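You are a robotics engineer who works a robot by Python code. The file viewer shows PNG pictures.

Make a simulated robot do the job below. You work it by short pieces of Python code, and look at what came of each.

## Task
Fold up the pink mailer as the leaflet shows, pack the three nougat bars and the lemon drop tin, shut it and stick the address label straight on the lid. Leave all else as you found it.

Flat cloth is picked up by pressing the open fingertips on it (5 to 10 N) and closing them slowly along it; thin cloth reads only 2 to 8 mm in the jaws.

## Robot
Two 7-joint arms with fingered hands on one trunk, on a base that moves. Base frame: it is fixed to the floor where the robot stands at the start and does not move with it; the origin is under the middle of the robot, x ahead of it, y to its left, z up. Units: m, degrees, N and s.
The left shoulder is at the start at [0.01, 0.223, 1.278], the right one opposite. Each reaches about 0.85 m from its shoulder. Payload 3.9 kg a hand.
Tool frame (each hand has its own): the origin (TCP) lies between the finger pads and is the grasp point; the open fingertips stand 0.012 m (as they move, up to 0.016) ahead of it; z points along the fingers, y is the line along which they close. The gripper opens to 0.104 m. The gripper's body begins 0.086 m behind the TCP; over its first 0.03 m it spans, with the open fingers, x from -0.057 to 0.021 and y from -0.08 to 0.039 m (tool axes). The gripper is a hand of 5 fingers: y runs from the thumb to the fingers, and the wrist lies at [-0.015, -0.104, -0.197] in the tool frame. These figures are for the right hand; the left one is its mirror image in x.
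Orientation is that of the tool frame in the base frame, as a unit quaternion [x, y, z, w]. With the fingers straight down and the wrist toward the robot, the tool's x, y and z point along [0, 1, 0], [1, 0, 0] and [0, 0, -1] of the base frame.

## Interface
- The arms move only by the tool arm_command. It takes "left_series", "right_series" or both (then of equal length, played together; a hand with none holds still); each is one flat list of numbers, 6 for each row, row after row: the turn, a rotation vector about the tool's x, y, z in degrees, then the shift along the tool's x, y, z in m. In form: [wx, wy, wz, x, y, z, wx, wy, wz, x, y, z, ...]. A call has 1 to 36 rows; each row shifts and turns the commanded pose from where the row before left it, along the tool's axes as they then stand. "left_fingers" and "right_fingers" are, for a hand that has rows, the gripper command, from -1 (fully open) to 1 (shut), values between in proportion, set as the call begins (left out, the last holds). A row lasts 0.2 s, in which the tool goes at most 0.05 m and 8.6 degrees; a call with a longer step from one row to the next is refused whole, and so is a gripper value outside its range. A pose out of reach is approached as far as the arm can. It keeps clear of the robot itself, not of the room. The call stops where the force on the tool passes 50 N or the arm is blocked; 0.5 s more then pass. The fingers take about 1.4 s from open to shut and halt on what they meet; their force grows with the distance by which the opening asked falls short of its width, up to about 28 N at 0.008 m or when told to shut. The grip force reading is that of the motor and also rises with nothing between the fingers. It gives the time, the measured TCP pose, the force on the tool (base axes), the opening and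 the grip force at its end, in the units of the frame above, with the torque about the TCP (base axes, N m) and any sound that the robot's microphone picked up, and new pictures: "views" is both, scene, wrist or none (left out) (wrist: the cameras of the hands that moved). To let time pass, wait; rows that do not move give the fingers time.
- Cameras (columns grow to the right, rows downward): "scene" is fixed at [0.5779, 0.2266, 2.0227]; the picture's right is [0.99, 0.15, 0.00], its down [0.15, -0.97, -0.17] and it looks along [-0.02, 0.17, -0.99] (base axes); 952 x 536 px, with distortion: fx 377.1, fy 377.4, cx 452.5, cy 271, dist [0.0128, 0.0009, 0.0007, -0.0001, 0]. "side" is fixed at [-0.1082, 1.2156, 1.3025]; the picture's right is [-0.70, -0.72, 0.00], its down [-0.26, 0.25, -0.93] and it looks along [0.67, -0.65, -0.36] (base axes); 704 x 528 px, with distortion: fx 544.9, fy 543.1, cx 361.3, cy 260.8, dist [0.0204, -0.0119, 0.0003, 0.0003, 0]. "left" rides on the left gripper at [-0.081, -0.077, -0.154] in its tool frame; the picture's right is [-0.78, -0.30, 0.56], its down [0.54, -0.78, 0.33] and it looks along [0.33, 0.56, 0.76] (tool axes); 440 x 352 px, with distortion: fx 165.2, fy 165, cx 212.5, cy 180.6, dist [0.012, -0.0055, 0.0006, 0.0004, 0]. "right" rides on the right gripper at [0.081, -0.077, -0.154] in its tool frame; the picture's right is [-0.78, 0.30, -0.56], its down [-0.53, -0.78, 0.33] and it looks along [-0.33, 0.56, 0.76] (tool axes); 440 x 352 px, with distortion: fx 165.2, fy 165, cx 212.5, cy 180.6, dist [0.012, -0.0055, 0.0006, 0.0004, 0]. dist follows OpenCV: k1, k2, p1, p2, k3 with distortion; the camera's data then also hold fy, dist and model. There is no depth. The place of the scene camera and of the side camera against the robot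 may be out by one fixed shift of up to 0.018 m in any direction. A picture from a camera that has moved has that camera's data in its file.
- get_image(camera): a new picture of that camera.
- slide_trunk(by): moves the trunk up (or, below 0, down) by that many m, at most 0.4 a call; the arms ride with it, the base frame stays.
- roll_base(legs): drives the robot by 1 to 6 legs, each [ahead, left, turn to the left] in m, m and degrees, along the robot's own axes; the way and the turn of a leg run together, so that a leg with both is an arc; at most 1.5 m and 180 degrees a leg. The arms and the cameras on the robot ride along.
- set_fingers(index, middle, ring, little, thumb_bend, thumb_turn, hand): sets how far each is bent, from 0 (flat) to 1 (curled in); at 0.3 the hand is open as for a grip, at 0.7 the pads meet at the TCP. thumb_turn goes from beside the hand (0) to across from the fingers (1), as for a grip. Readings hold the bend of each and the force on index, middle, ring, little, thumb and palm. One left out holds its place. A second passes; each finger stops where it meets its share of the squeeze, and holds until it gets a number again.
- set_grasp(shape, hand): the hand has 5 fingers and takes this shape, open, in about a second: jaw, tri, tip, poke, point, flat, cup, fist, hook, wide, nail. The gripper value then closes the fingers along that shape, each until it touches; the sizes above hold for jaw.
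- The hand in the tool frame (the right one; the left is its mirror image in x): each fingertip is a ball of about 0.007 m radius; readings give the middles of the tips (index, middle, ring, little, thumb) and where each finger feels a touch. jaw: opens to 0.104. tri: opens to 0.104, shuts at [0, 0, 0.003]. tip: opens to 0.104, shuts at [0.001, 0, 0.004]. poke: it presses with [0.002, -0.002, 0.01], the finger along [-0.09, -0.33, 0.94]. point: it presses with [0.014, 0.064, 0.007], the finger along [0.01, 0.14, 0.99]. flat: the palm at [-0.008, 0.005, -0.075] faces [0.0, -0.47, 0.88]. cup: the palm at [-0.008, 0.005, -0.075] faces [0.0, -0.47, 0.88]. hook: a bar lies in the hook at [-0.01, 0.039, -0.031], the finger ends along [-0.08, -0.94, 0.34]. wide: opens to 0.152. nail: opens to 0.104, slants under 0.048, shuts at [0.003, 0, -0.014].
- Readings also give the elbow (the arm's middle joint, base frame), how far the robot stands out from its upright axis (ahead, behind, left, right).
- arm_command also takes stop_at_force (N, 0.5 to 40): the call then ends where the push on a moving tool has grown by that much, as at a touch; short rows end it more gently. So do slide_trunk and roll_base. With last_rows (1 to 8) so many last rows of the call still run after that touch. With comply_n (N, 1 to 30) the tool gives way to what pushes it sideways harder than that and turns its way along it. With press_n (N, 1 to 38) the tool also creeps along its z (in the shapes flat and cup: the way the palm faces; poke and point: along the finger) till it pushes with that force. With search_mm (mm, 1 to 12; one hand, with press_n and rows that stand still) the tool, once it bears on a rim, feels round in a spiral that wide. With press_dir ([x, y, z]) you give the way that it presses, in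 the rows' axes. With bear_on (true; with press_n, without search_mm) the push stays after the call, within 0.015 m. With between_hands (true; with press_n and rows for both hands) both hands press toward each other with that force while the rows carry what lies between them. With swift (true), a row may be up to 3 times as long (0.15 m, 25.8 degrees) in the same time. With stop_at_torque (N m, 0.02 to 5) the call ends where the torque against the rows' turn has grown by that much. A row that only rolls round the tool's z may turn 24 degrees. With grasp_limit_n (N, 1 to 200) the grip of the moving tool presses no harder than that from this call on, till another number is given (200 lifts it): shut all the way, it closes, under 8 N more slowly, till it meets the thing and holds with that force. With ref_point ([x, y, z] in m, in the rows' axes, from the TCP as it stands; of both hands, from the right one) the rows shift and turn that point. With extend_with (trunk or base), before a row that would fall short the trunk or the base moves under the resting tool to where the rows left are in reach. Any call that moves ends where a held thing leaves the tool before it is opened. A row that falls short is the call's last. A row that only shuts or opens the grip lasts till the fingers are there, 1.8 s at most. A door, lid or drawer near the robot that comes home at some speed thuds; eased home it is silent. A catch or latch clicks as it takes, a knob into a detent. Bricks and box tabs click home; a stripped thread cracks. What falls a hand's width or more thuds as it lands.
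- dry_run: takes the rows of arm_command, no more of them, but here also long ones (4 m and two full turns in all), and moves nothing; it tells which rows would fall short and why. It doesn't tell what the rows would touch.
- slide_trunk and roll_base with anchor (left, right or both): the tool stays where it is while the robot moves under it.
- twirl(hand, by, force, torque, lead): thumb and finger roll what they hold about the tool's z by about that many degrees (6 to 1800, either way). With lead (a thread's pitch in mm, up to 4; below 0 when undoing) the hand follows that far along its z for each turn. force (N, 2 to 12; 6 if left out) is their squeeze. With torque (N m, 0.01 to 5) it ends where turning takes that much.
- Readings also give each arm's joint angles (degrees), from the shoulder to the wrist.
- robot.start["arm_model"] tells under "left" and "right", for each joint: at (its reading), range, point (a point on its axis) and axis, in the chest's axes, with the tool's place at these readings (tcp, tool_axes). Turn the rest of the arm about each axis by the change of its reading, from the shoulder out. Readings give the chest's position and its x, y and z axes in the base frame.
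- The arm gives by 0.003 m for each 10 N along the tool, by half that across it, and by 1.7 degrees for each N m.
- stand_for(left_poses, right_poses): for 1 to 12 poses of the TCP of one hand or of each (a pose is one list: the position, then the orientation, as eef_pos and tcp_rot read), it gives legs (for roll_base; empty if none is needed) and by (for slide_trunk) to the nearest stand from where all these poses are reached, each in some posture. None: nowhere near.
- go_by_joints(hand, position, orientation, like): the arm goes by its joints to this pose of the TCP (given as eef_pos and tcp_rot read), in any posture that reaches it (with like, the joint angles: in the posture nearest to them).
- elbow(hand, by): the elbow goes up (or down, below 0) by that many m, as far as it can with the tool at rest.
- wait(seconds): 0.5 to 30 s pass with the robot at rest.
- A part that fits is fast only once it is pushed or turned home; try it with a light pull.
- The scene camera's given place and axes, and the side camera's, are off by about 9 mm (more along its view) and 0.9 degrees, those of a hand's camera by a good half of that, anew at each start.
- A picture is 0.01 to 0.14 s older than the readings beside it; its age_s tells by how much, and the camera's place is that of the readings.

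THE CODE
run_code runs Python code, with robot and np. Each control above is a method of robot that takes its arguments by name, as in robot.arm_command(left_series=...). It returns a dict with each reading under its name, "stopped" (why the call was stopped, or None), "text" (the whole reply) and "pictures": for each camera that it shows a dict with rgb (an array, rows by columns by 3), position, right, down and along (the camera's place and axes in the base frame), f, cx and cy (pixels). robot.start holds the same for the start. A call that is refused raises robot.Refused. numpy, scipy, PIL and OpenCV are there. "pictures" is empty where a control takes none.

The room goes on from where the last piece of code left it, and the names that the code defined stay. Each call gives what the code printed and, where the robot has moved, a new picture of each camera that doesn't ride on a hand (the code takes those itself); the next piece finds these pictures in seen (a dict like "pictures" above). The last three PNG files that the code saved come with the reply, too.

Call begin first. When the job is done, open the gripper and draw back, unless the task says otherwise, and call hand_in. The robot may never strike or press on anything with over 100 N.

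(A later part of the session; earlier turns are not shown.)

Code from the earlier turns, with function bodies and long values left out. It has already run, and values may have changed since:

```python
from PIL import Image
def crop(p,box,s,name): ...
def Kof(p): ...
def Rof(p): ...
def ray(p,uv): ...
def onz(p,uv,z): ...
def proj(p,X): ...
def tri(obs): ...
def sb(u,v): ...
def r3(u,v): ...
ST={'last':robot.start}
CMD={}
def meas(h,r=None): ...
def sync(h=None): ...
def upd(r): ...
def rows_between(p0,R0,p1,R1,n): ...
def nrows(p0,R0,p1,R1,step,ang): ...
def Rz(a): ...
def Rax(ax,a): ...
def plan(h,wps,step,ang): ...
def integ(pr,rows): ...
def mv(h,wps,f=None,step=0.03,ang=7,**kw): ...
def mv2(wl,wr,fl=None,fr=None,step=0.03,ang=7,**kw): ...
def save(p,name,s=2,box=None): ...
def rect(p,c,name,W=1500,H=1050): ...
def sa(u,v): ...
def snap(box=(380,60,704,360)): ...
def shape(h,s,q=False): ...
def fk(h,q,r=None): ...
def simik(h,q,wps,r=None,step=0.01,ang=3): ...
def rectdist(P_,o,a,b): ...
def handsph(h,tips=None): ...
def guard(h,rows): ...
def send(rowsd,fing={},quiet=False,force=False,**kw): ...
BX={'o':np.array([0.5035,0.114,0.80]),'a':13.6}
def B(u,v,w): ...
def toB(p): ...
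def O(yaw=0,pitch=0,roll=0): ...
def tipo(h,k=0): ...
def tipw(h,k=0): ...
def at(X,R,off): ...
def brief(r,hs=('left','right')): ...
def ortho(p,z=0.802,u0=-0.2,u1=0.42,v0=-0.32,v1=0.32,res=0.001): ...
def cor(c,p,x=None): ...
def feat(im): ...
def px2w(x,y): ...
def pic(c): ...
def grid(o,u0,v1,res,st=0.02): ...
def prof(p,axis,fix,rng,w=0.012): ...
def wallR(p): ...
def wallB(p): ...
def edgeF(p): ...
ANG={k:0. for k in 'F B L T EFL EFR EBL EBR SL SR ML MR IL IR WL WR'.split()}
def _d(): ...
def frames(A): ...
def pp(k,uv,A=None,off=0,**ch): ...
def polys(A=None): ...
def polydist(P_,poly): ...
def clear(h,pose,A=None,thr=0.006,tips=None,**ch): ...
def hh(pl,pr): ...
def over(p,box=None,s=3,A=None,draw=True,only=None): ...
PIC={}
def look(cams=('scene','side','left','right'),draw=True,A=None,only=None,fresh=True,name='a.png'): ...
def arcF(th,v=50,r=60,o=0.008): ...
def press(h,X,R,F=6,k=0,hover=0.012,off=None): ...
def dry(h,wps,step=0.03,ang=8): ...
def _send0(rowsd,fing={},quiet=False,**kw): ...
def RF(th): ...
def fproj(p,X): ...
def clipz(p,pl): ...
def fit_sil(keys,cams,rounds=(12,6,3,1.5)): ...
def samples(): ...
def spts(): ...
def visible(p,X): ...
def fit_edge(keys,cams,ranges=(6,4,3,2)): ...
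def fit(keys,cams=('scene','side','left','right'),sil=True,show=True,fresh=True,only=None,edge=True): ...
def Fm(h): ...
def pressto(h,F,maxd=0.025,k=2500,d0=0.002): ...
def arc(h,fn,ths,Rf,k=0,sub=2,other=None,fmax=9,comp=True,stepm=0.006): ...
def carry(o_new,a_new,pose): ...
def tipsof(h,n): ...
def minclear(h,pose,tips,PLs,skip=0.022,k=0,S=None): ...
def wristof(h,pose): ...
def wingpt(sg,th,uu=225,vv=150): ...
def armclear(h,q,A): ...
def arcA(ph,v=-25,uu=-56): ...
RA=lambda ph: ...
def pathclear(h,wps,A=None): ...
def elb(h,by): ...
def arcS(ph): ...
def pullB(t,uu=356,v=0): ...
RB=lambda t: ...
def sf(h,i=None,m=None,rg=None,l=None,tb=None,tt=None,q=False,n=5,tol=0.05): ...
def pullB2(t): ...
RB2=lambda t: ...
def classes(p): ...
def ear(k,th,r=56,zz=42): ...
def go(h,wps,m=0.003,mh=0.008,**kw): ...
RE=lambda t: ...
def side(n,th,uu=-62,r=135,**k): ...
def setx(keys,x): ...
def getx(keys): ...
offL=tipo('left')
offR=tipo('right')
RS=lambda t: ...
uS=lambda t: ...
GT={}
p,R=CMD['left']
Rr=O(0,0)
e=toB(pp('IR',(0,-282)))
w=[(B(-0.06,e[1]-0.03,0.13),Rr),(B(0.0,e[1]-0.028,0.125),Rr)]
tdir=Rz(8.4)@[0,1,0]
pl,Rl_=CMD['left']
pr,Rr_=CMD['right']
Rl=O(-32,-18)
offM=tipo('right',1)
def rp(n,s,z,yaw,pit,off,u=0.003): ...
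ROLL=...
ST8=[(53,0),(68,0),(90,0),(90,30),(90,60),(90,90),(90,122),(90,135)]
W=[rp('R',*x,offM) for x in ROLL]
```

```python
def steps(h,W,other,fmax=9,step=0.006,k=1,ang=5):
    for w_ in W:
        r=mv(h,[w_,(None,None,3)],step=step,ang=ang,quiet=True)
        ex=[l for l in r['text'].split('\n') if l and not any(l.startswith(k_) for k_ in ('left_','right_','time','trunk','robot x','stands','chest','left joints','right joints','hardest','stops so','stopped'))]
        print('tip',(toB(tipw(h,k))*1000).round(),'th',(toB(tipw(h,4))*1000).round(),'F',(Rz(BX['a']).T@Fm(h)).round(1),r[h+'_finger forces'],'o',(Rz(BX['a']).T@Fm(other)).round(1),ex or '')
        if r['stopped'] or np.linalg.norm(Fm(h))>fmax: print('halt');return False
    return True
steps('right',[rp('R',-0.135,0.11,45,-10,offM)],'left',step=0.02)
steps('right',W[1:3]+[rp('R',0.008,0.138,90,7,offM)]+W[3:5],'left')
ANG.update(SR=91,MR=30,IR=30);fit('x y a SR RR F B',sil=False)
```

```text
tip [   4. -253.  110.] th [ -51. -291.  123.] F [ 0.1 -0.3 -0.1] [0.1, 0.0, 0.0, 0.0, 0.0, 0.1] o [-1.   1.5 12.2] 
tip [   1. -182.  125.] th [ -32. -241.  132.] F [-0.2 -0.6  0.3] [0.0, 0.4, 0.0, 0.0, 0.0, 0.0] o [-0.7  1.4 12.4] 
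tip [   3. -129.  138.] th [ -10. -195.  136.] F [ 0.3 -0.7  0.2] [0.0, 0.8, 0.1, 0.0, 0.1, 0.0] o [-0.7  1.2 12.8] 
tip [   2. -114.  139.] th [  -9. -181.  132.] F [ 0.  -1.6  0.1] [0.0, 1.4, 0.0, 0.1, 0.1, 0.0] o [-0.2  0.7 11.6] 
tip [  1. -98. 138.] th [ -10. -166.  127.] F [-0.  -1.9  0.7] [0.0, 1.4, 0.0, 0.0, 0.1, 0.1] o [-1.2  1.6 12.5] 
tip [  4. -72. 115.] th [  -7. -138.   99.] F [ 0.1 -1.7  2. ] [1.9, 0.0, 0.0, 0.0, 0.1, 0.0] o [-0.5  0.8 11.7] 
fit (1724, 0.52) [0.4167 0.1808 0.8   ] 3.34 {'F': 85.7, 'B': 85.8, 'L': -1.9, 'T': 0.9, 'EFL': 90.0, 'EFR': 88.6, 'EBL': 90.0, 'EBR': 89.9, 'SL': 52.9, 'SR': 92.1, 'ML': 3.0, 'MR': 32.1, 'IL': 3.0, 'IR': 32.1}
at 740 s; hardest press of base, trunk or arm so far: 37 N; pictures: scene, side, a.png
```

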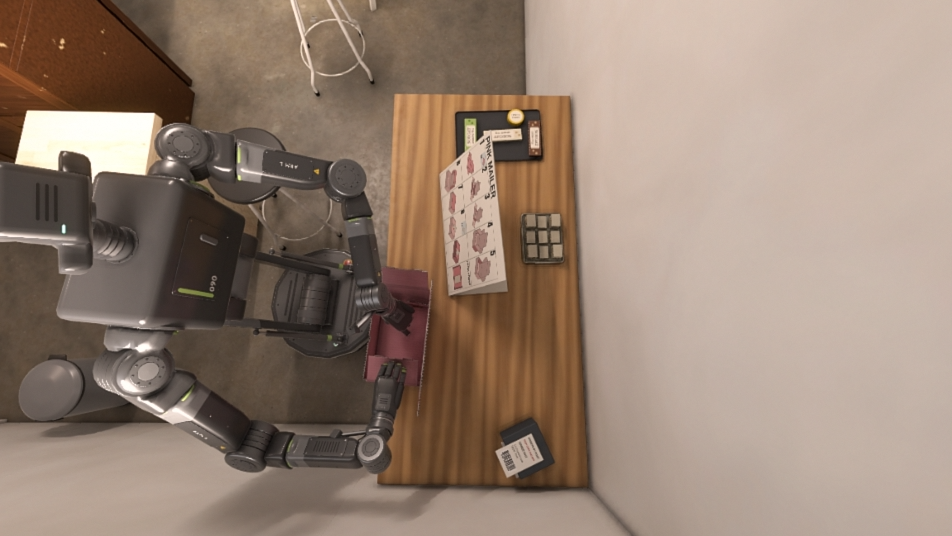

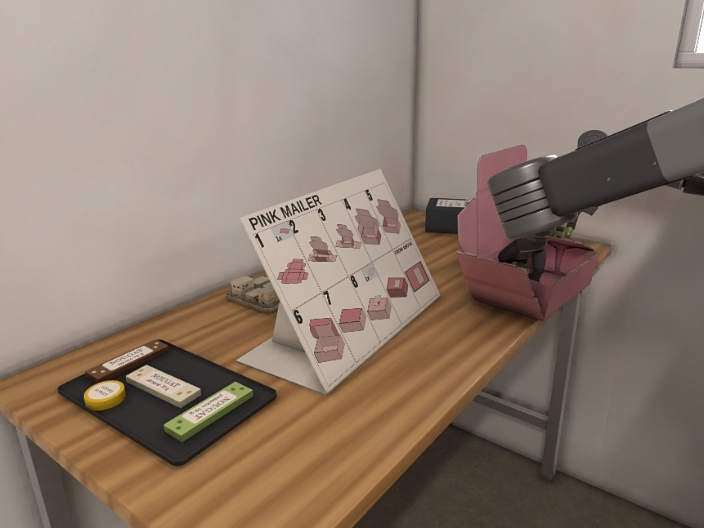

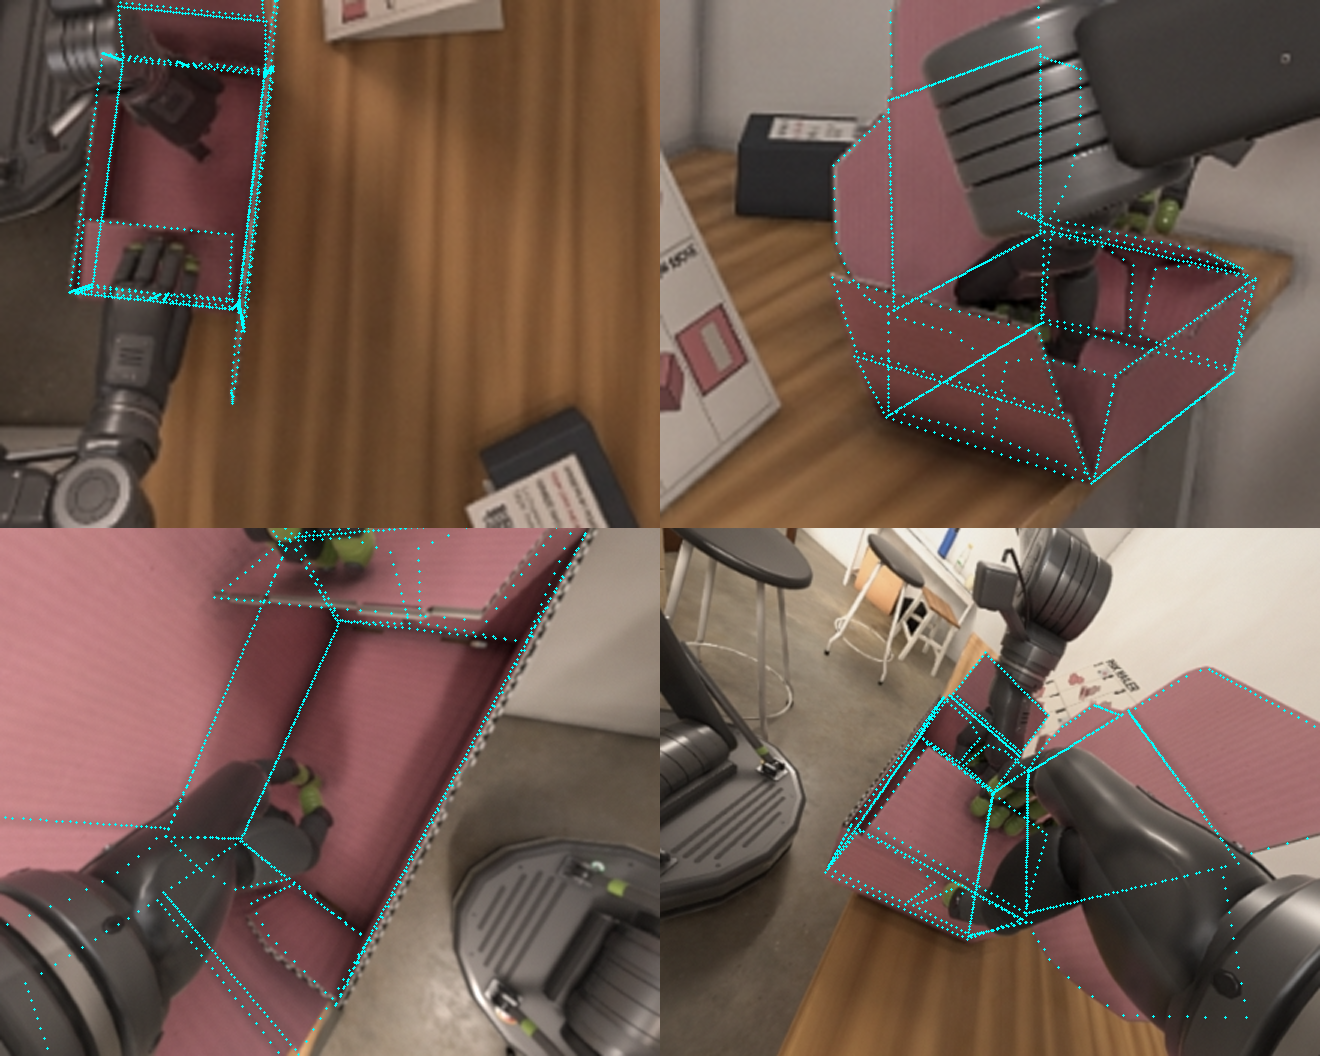

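```python
W=[rp('R',*x,offM) for x in [(0.053,0.105,90,17),(0.055,0.093,90,18),(0.057,0.078,90,14),(0.058,0.062,90,8),(0.058,0.048,90,2)]]
steps('right',W,'left',step=0.005)
ANG.update(SR=90,MR=67,IR=67);fit('x y a SR RR F B',sil=False)
```

```text
tip [  5. -67. 104.] th [  -7. -132.   85.] F [ 0.7 -1.1  1.7] [0.0, 1.6, 0.0, 0.0, 0.1, 0.0] o [-0.7  1.3 12.7] 
tip [  5. -65.  92.] th [  -6. -130.   72.] F [ 0.5 -1.4  2.6] [0.1, 1.6, 0.0, 0.0, 1.9, 0.0] o [-1.2  1.3 12.3] 
tip [  4. -63.  78.] th [  -7. -130.   63.] F [ 0.  -3.5  4.3] [0.0, 1.9, 0.0, 0.1, 3.5, 0.1] o [-1.   1.9 12.8] 
tip [  3. -63.  63.] th [  -9. -129.   55.] F [-0.3 -3.9  4.7] [0.0, 2.0, 0.0, 0.0, 4.5, 0.0] o [-0.3  1.3 11.8] 
tip [  4. -61.  49.] th [  -7. -128.   48.] F [ 0.  -3.4  5.1] [0.0, 1.8, 0.0, 0.0, 4.2, 0.0] o [ 0.4  0.7 12.4] 
fit (1422, 0.51) [0.4189 0.1819 0.8   ] 3.32 {'F': 86.1, 'B': 86.4, 'L': -1.9, 'T': 0.9, 'EFL': 90.0, 'EFR': 88.6, 'EBL': 90.0, 'EBR': 89.9, 'SL': 52.9, 'SR': 87.7, 'ML': 3.0, 'MR': 65.0, 'IL': 3.0, 'IR': 65.0}
at 748 s; hardest press of base, trunk or arm so far: 37 N; pictures: scene, side, a.png
```

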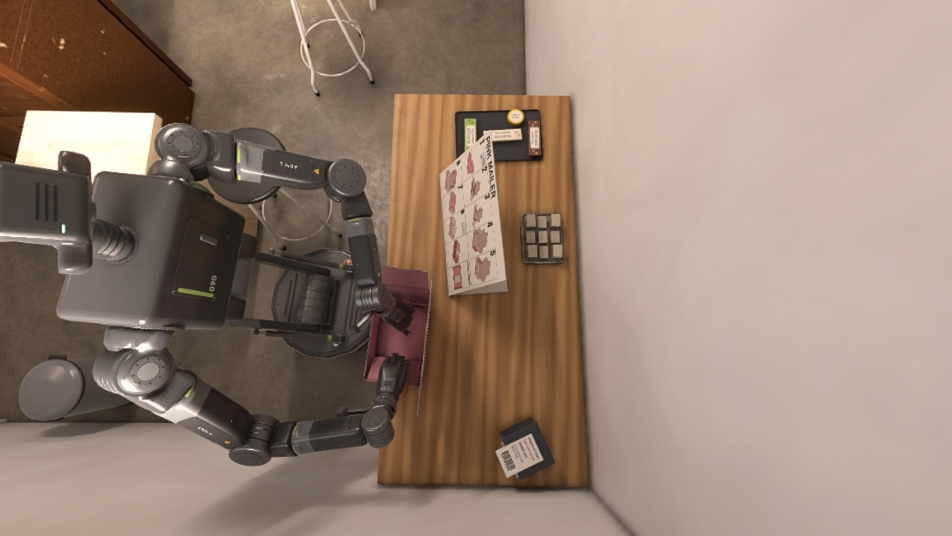

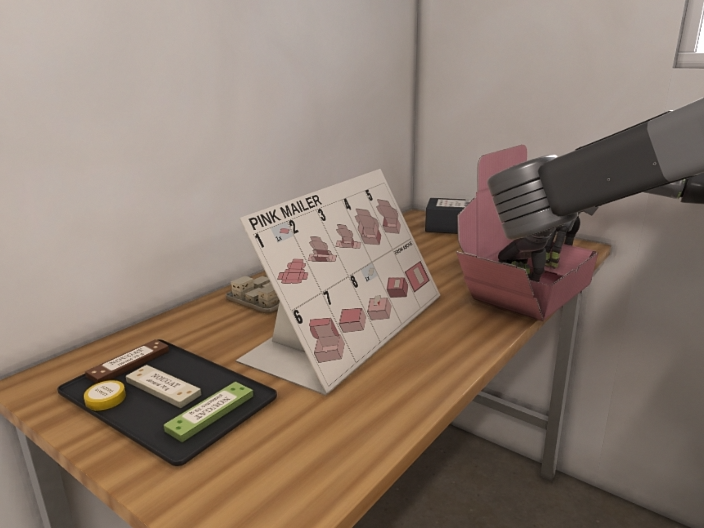

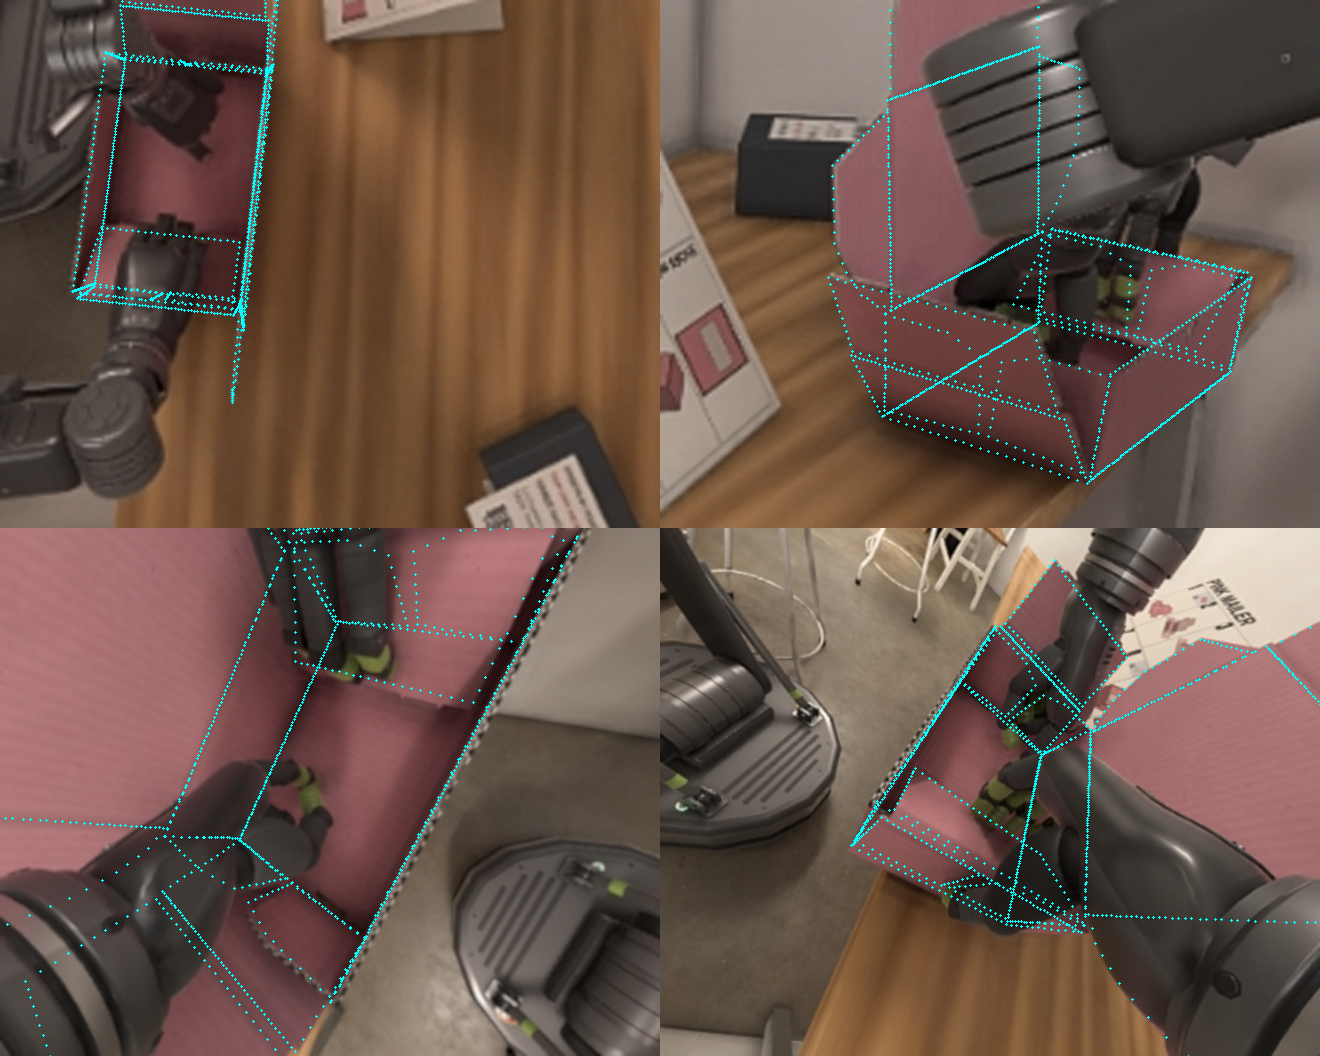

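```python
def closeroll(h,n,other,seq,u=-0.008):
    sg=1 if n=='L' else -1
    for g,z in seq:
        half=0.0325-0.0255*g
        s=-0.0078+half+0.001
        pos=B(u,sg*(0.1205-s),z+0.004)
        r=mv(h,[(pos,O(-sg*90,0),2),(None,None,3)],f=g,quiet=True)
        ex=[l for l in r['text'].split('\n') if l and not any(l.startswith(k_) for k_ in ('left_','right_','time','trunk','robot x','stands','chest','left joints','right joints','hardest','stops so','stopped'))]
        print(g,'tip',(toB(tipw(h,1))*1000).round(),'th',(toB(tipw(h,4))*1000).round(),'F',(Rz(BX['a']).T@Fm(h)).round(1),r[h+'_finger forces'],r[h+'_finger_gap'],'o',(Rz(BX['a']).T@Fm(other)).round(1),ex or '')
        if r['stopped'] or np.linalg.norm(Fm(h))>12 or ex: break
closeroll('right','R','left',[(0.12,0.044),(0.24,0.04),(0.36,0.036),(0.48,0.033),(0.6,0.03),(0.7,0.028)])
ANG.update(SR=90,MR=85,IR=85);fit('x y a SR RR',sil=False)
```

```text
0.12 tip [  2. -70.  44.] th [ -10. -129.   44.] F [-1.7 -6.   3. ] [0.4, 0.4, 0.6, 0.0, 2.5, 0.0] 0.0427 o [ 0.7  2.8 12.6] 
0.24 tip [  4. -73.  41.] th [  -6. -128.   41.] F [-1.3 -4.1  3.7] [0.3, 0.0, 0.9, 0.1, 2.0, 0.0] 0.0376 o [ 0.1  4.3 12.8] 
0.36 tip [  5. -80.  37.] th [  -6. -128.   37.] F [ 0.4 -4.9  4.2] [0.2, 0.5, 0.4, 0.0, 2.2, 0.1] 0.0332 o [-0.6  5.  13.4] 
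0.48 tip [  5. -85.  34.] th [  -7. -128.   34.] F [-0.  -5.2  3.9] [0.3, 0.1, 0.7, 0.1, 2.4, 0.0] 0.0261 o [-1.3  4.9 13.3] 
0.6 tip [  5. -94.  32.] th [  -6. -128.   32.] F [-0.2 -3.9  5.3] [1.5, 1.1, 0.7, 0.0, 5.2, 0.0] 0.0233 o [-0.6  2.8 12. ] 
0.7 tip [  6. -97.  32.] th [  -5. -128.   33.] F [ 0.5 -2.6  7.9] [6.1, 4.4, 1.7, 0.0, 13.7, 0.0] 0.0199 o [ 0.1  2.4 12.4] 
fit (1415, 0.54) [0.4188 0.1852 0.8   ] 2.88 {'F': 86.1, 'B': 86.4, 'L': -1.9, 'T': 0.9, 'EFL': 90.0, 'EFR': 88.6, 'EBL': 90.0, 'EBR': 89.9, 'SL': 52.9, 'SR': 86.4, 'ML': 3.0, 'MR': 82.8, 'IL': 3.0, 'IR': 82.8}
at 757 s; hardest press of base, trunk or arm so far: 37 N; pictures: scene, side, a.png
```

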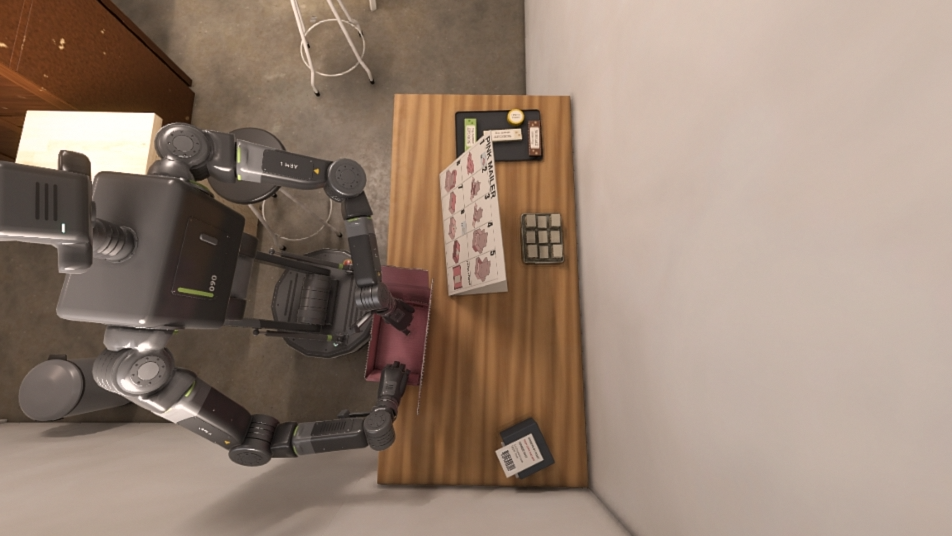

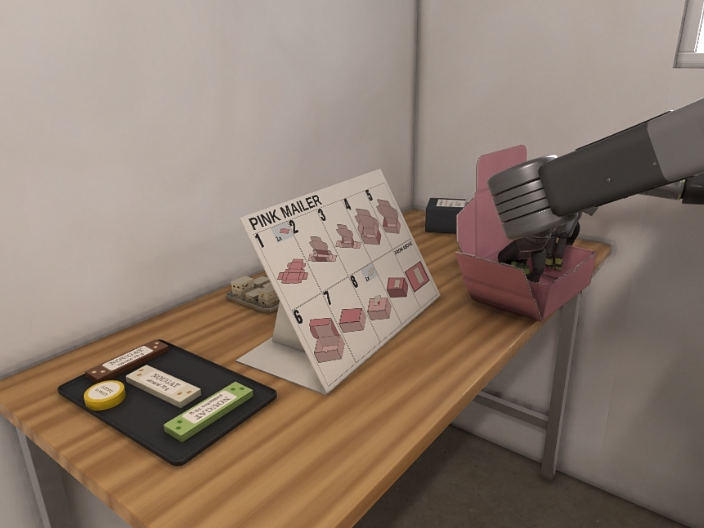

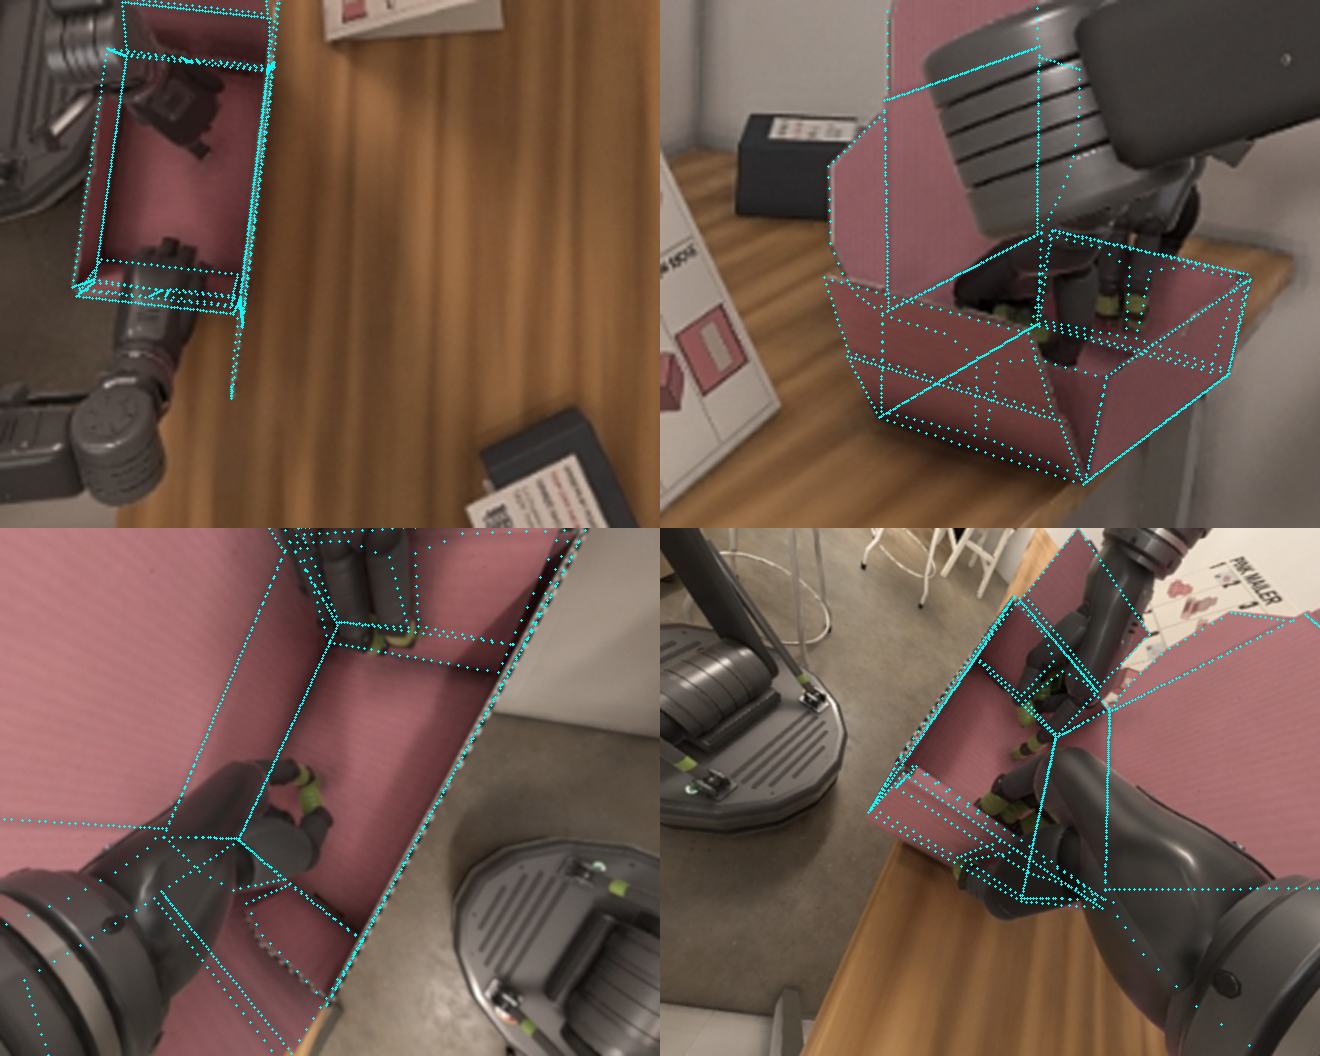

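```python
def rep(h,other,tag=''):
    r=ST['last']
    ex=[l for l in r['text'].split('\n') if l and not any(l.startswith(k_) for k_ in ('left_','right_','time','trunk','robot x','stands','chest','left joints','right joints','hardest','stops so','stopped'))]
    print(tag,'tip',(toB(tipw(h,1))*1000).round(),'th',(toB(tipw(h,4))*1000).round(),'F',(Rz(BX['a']).T@Fm(h)).round(1),r[h+'_finger forces'],r[h+'_finger_gap'],'o',(Rz(BX['a']).T@Fm(other)).round(1),ex or '');return ex
def nudge(h,d,f=None,n=1,**kw):
    p,R=CMD[h];return mv(h,[(p+Rz(BX['a'])@np.array(d),R,n),(None,None,3)],f=f,quiet=True,**kw)
nudge('right',[0,0,0.003]);rep('right','left')
for g in (0.78,0.86):
    nudge('right',[0,-0.001,0.0005],f=g)
    if rep('right','left',g): break
PIC['left']=pic('left');Image.fromarray(over(PIC['left'],(170,0,400,140),5,draw=False)).save('a.png')
```

```text
tip [   7. -100.   32.] th [  -5. -131.   33.] F [-0.1 -1.6  3.7] [6.1, 4.2, 2.2, 0.1, 13.7, 0.0] 0.0201 o [ 0.2  2.1 12.3] 
0.78 tip [   6. -107.   33.] th [  -5. -130.   32.] F [-0.  -4.8  1.8] [2.3, 1.5, 0.8, 0.0, 8.9, 0.0] 0.0151 o [ 0.3  2.4 12.3] 
0.86 tip [   6. -110.   32.] th [  -4. -130.   32.] F [ 0.2 -4.9  0.6] [2.5, 2.2, 0.5, 0.2, 9.5, 0.0] 0.0103 o [-0.5  3.8 13.4]
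at 762 s; hardest press of base, trunk or arm so far: 37 N; pictures: scene, side, a.png
```

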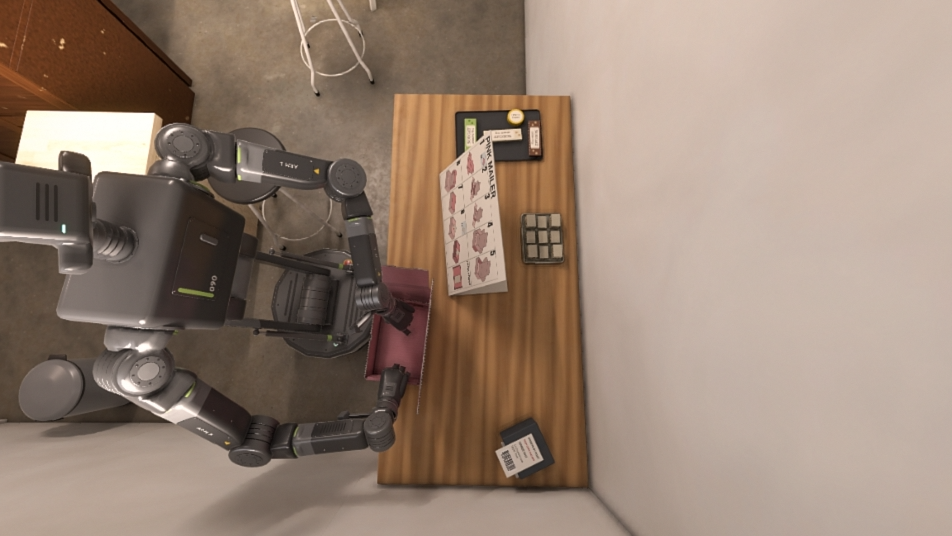

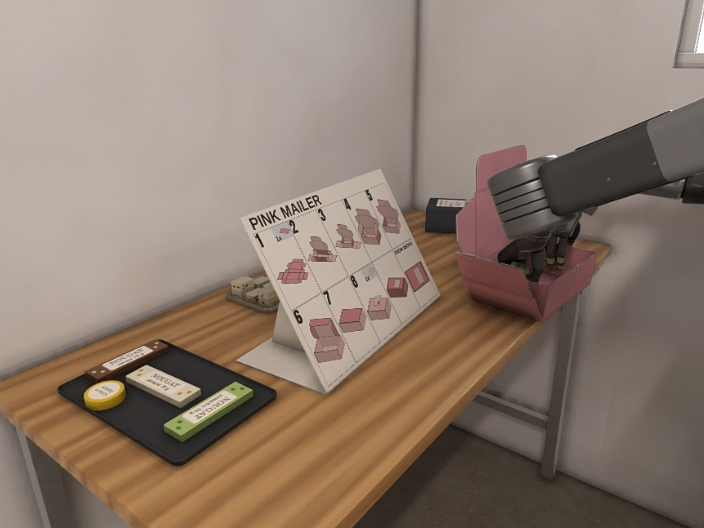

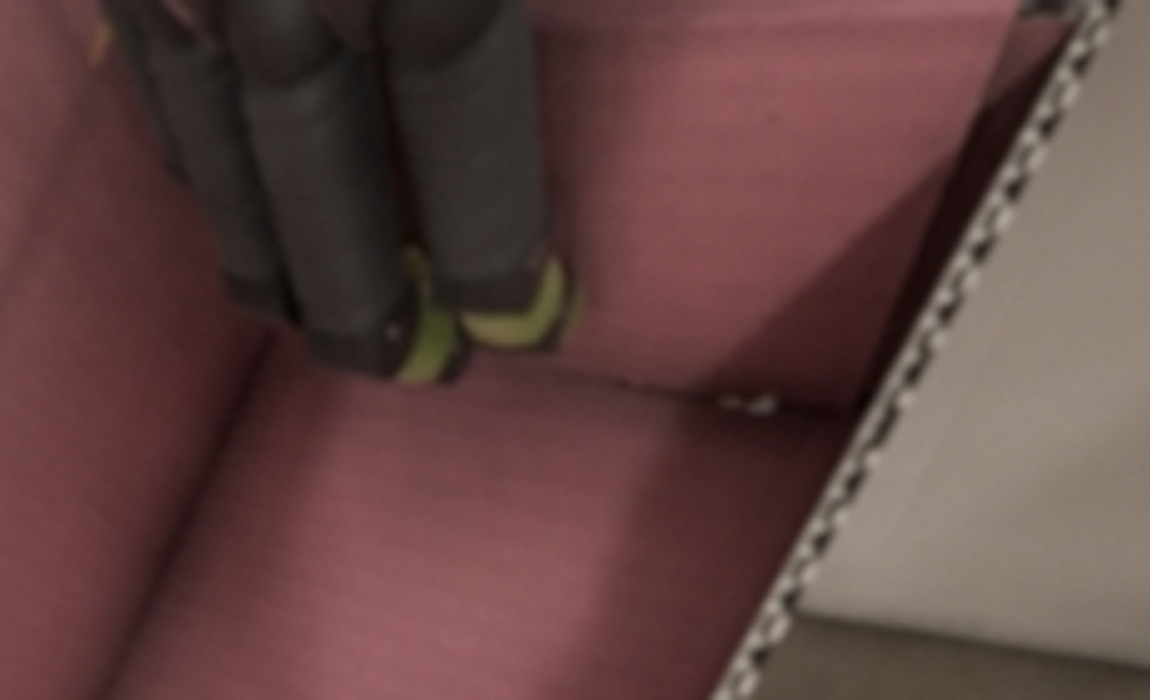

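```python
r=nudge('right',[0,-0.002,0],f=0.94);rep('right','left')
r=nudge('right',[0,0,0],f=1.0);rep('right','left');print([l for l in r['text'].split('\n') if not l.startswith('left_')])
print([k for k in r.keys()])
```

```text
tip [   5. -109.   31.] th [  -6. -128.   31.] F [ 0.2 -2.3  0.4] [6.6, 4.8, 2.0, 0.9, 16.6, 0.0] 0.0092 o [ 0.   3.1 13. ] 
 tip [   4. -109.   31.] th [  -7. -128.   31.] F [-0.3 -2.5 -0.3] [9.6, 6.9, 2.7, 1.4, 22.5, 0.1] 0.007 o [-0.5  3.1 13.4] 
['time: 764.1', 'right_eef_pos: [0.4184, 0.067, 0.8335]', 'right_tcp_rot: [-0.031, 1.0, 0.002, 0.003]', 'right_ft_force: [-0.4, -1.6, 0.6]', 'right_mean force: [-0.13, -2.51, -0.26]', 'right_moment: [-0.03, 0.08, 0.18]', 'right_finger_gap: 0.007', 'right_gripper_force: 27.5', 'right_shape: jaw', 'right_bend: [0.7, 0.7, 0.7, 0.7, 0.67, 1.0]', 'right_finger forces: [9.6, 6.9, 2.7, 1.4, 22.5, 0.1]', 'right_fingertips: [[0.0039, 0.0091, 0.0027], [-0.0105, 0.0093, 0.0021], [-0.0269, 0.0087, -0.0011], [-0.0432, 0.0094, -0.0119], [0.0004, -0.0099, 0.0027]]', 'right_touch: [[0.0046, 0.0041, 0.003], [-0.0107, 0.0039, 0.003], [-0.0271, 0.0036, -0.0009], [-0.0426, 0.0042, -0.0127], [-0.0005, -0.0051, 0.0021]]', 'right_joint angles: [28.8, 34.4, -25.3, 75.8, 77.3, -84.6, -79.6]', 'right_elbow: [0.1417, -0.1038, 1.0344]', "right joints allow a turn about the tool's z of: [170.0, -110.0]", 'trunk travel left (down, up): [-0.382, 0.009]', 'robot x, y, heading: [-0.0355, 0.2905, 2.9]', 'stands out: [0.505, 0.309, 0.318, 0.477]', 'chest position: [-0.0681, 0.286, 1.2668]', 'chest axes: [[0.9984, 0.0562, -0.0009], [-0.0562, 0.9984, 0.0009], [0.0009, -0.0009, 1.0]]', 'hardest press of base, trunk or arm so far: 37 N', 'stops so far: 1']
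['stopped', 'text', 'time', 'left_eef_pos', 'left_tcp_rot', 'left_ft_force', 'left_mean force', 'left_moment', 'left_finger_gap', 'left_gripper_force', 'left_shape', 'left_bend', 'left_finger forces', 'left_fingertips', 'left_touch', 'left_joint angles', 'left_elbow', 'right_eef_pos', 'right_tcp_rot', 'right_ft_force', 'right_mean force', 'right_moment', 'right_finger_gap', 'right_gripper_force', 'right_shape', 'right_bend', 'right_finger forces', 'right_fingertips', 'right_touch', 'right_joint angles', 'right_elbow', "right joints allow a turn about the tool's z of", 'trunk travel left (down, up)', 'robot x, y, heading', 'stands out', 'chest position', 'chest axes', 'hardest press of base, trunk or arm so far', 'stops so far', 'pictures']
at 764 s; hardest press of base, trunk or arm so far: 37 N; pictures: scene, side
```

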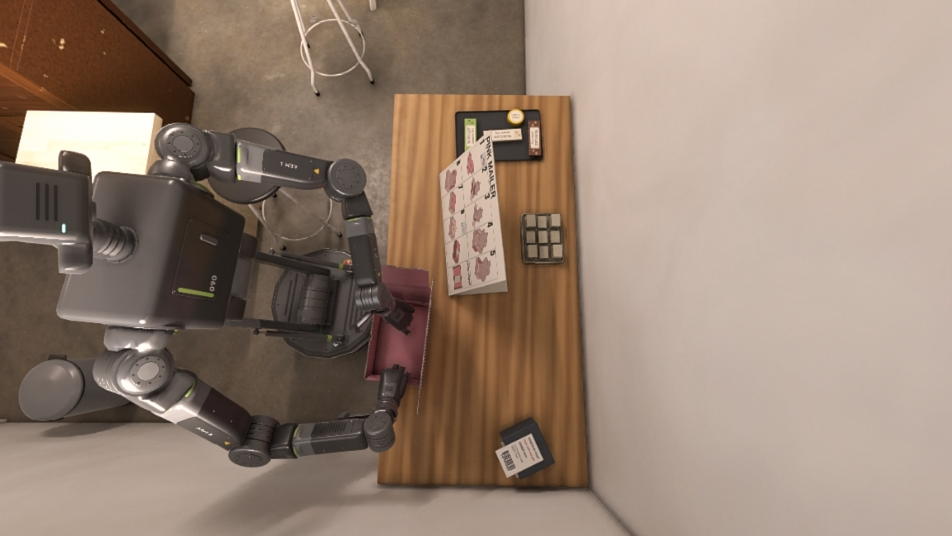

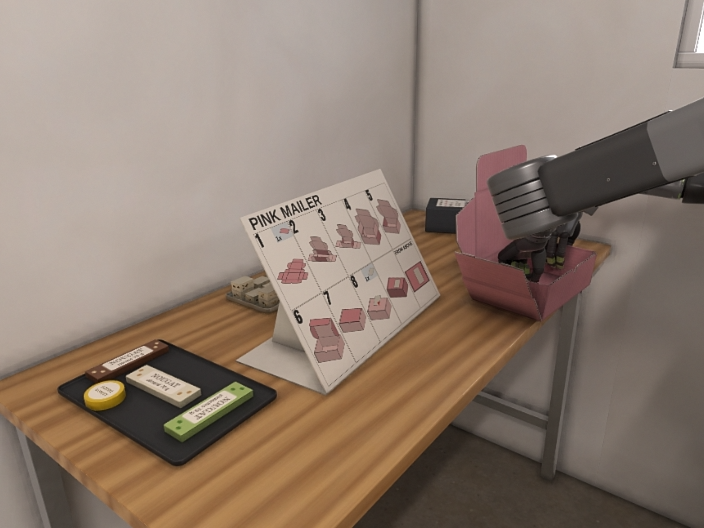

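```python
for g in (0.8,0.6):
    nudge('right',[0,0.0005,0],f=g);rep('right','left',g)
ANG.update(SR=90,MR=90,IR=90);fit('x y a',sil=False,show=False)
Image.fromarray(np.hstack([over(PIC['left'],(190,0,390,130),4,draw=False),over(PIC['right'],(100,120,300,250),4,draw=False)])).save('a.png')
```

```text
0.8 tip [   6. -108.   31.] th [  -3. -131.   33.] F [-0.3 -0.1 -0.4] [1.3, 0.1, 2.0, 0.3, 3.5, 0.1] 0.0109 o [-0.7  2.7 12.7] ['heard: click, click']
0.6 tip [   7. -101.   32.] th [  -3. -137.   32.] F [ 0.1 -0.5  0.3] [0.1, 0.1, 0.1, 0.1, 0.0, 0.0] 0.0213 o [-0.3  2.5 13. ] 
fit (1398, 0.54) [0.4198 0.1854 0.8   ] 3.51 {'F': 86.1, 'B': 86.4, 'L': -1.9, 'T': 0.9, 'EFL': 90.0, 'EFR': 88.6, 'EBL': 90.0, 'EBR': 89.9, 'SL': 52.9, 'SR': 90.0, 'ML': 3.0, 'MR': 90.0, 'IL': 3.0, 'IR': 90.0}
at 767 s; hardest press of base, trunk or arm so far: 37 N; pictures: scene, side, a.png
```

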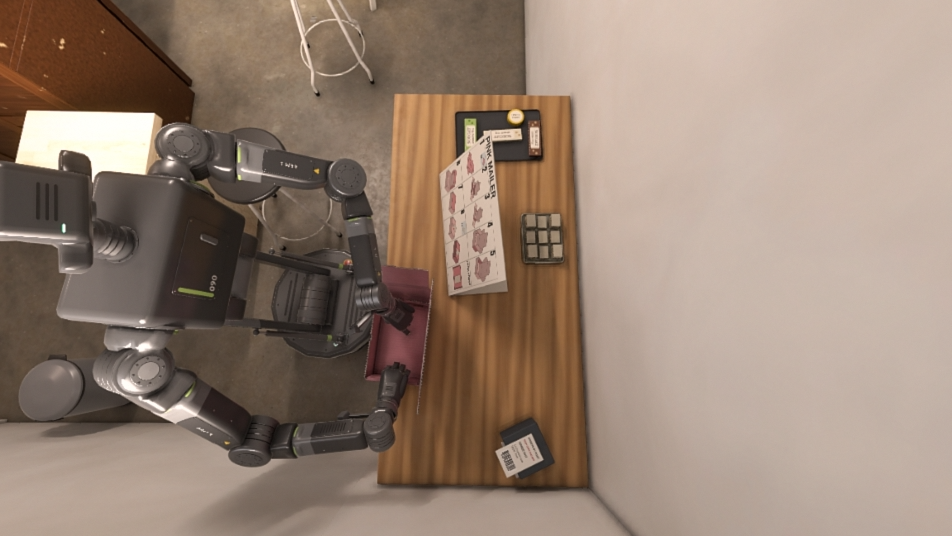

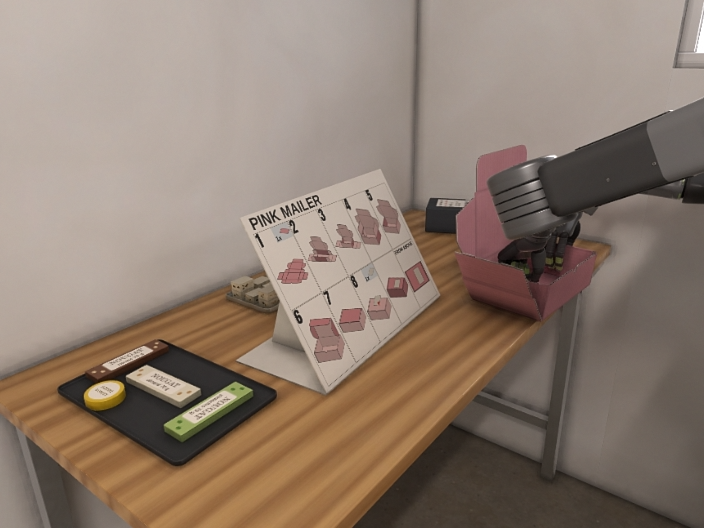

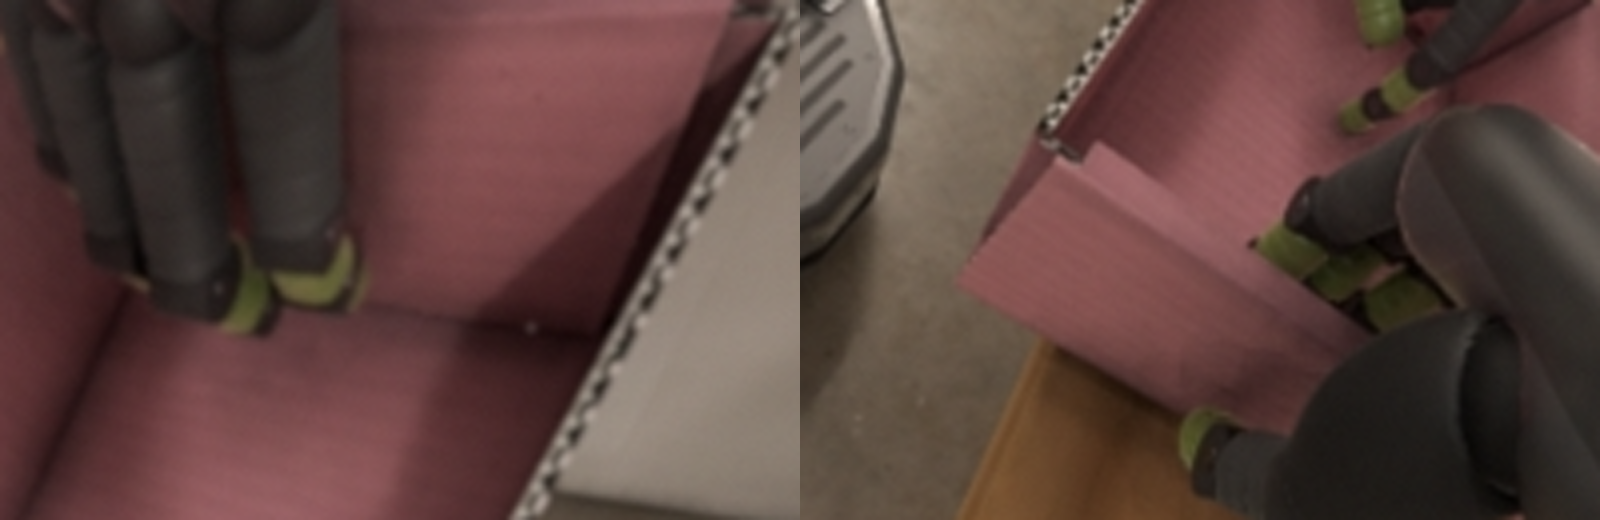

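```python
import inspect
h='right';p,R=CMD[h]
r=mv(h,[(p+[0,0,0.03],R),(None,None,2)],f=0.5,step=0.01,quiet=True);rep(h,'left')
r=mv(h,[(p+[0,0,0.11],R),(None,None,2)],step=0.02,quiet=True);rep(h,'left')
look()
```

```text
tip [  4. -97.  60.] th [  -7. -139.   61.] F [-0.1  0.6 -0. ] [0.1, 0.1, 0.0, 0.0, 0.0, 0.0] 0.0254 o [ 0.1  1.8 12.1] 
 tip [  1. -99. 143.] th [ -10. -140.  144.] F [ 0.  -0.4  0.2] [0.1, 0.1, 0.0, 0.0, 0.0, 0.1] 0.0254 o [-0.2  2.9 13. ]
at 770 s; hardest press of base, trunk or arm so far: 37 N; pictures: scene, side, a.png
```

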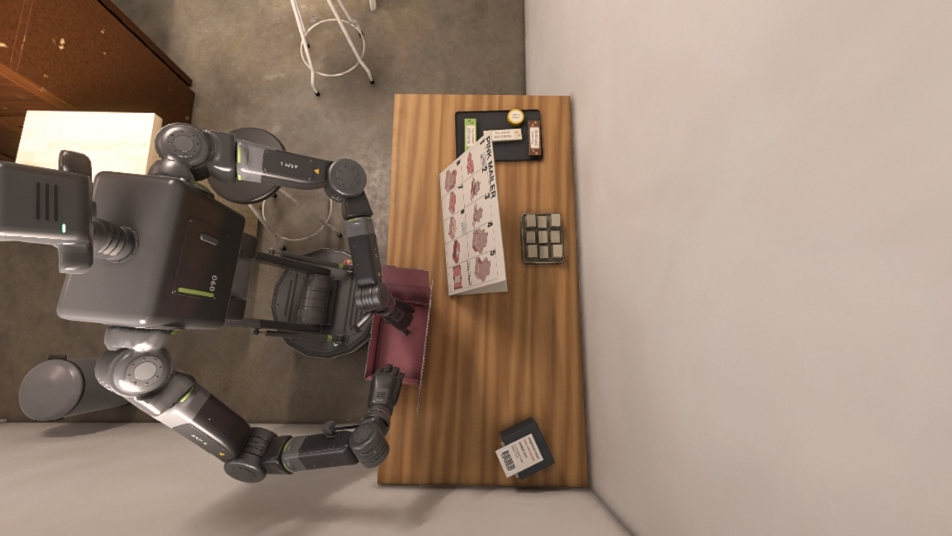

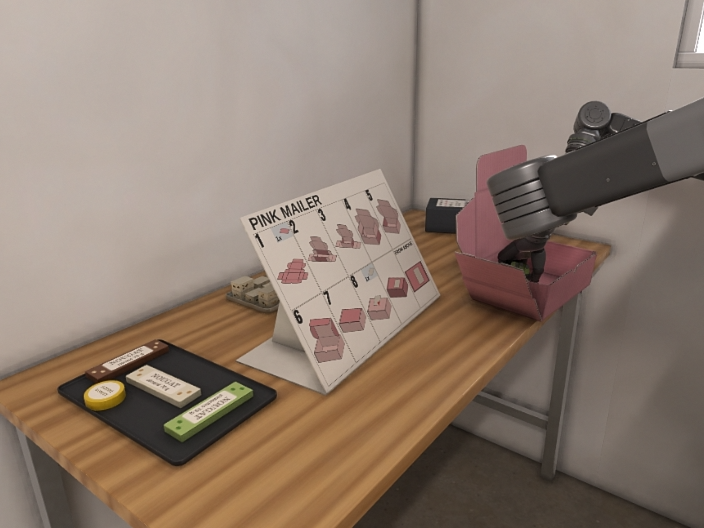

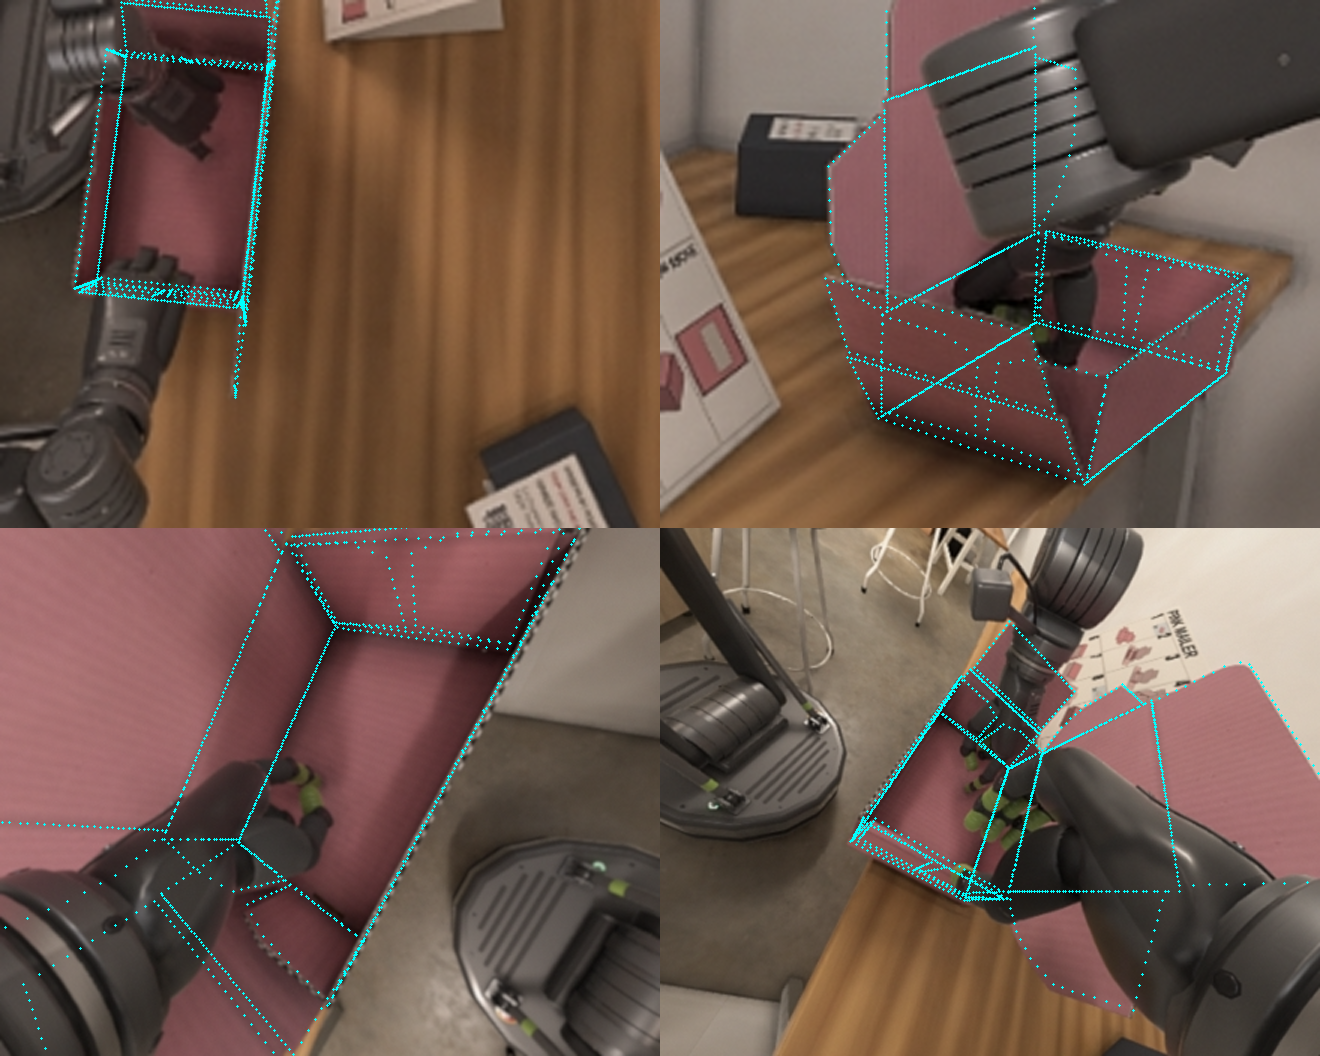

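```python
h='left';p,R=CMD[h]
print(clear(h,meas(h),thr=0.02))
for dz in (0.02,0.05,0.08,0.12,0.15):
    print(dz,clear(h,(p+[0,0,dz],R),thr=0.015), hh((p+[0,0,dz],R),CMD['right']))
```

```text
{'base:idx': 1, 'EFL:lit': 17, 'EBL:palm': 19, 'EBL:lit': 13, 'table:idx': 3}
0.02 {'base:idx': 12, 'EBL:lit': 15, 'table:idx': 14} 0.093
0.05 {} 0.097
0.08 {} 0.088
0.12 {} 0.077
0.15 {} 0.077
at 770 s; hardest press of base, trunk or arm so far: 37 N; pictures: none, as the robot has not moved
```

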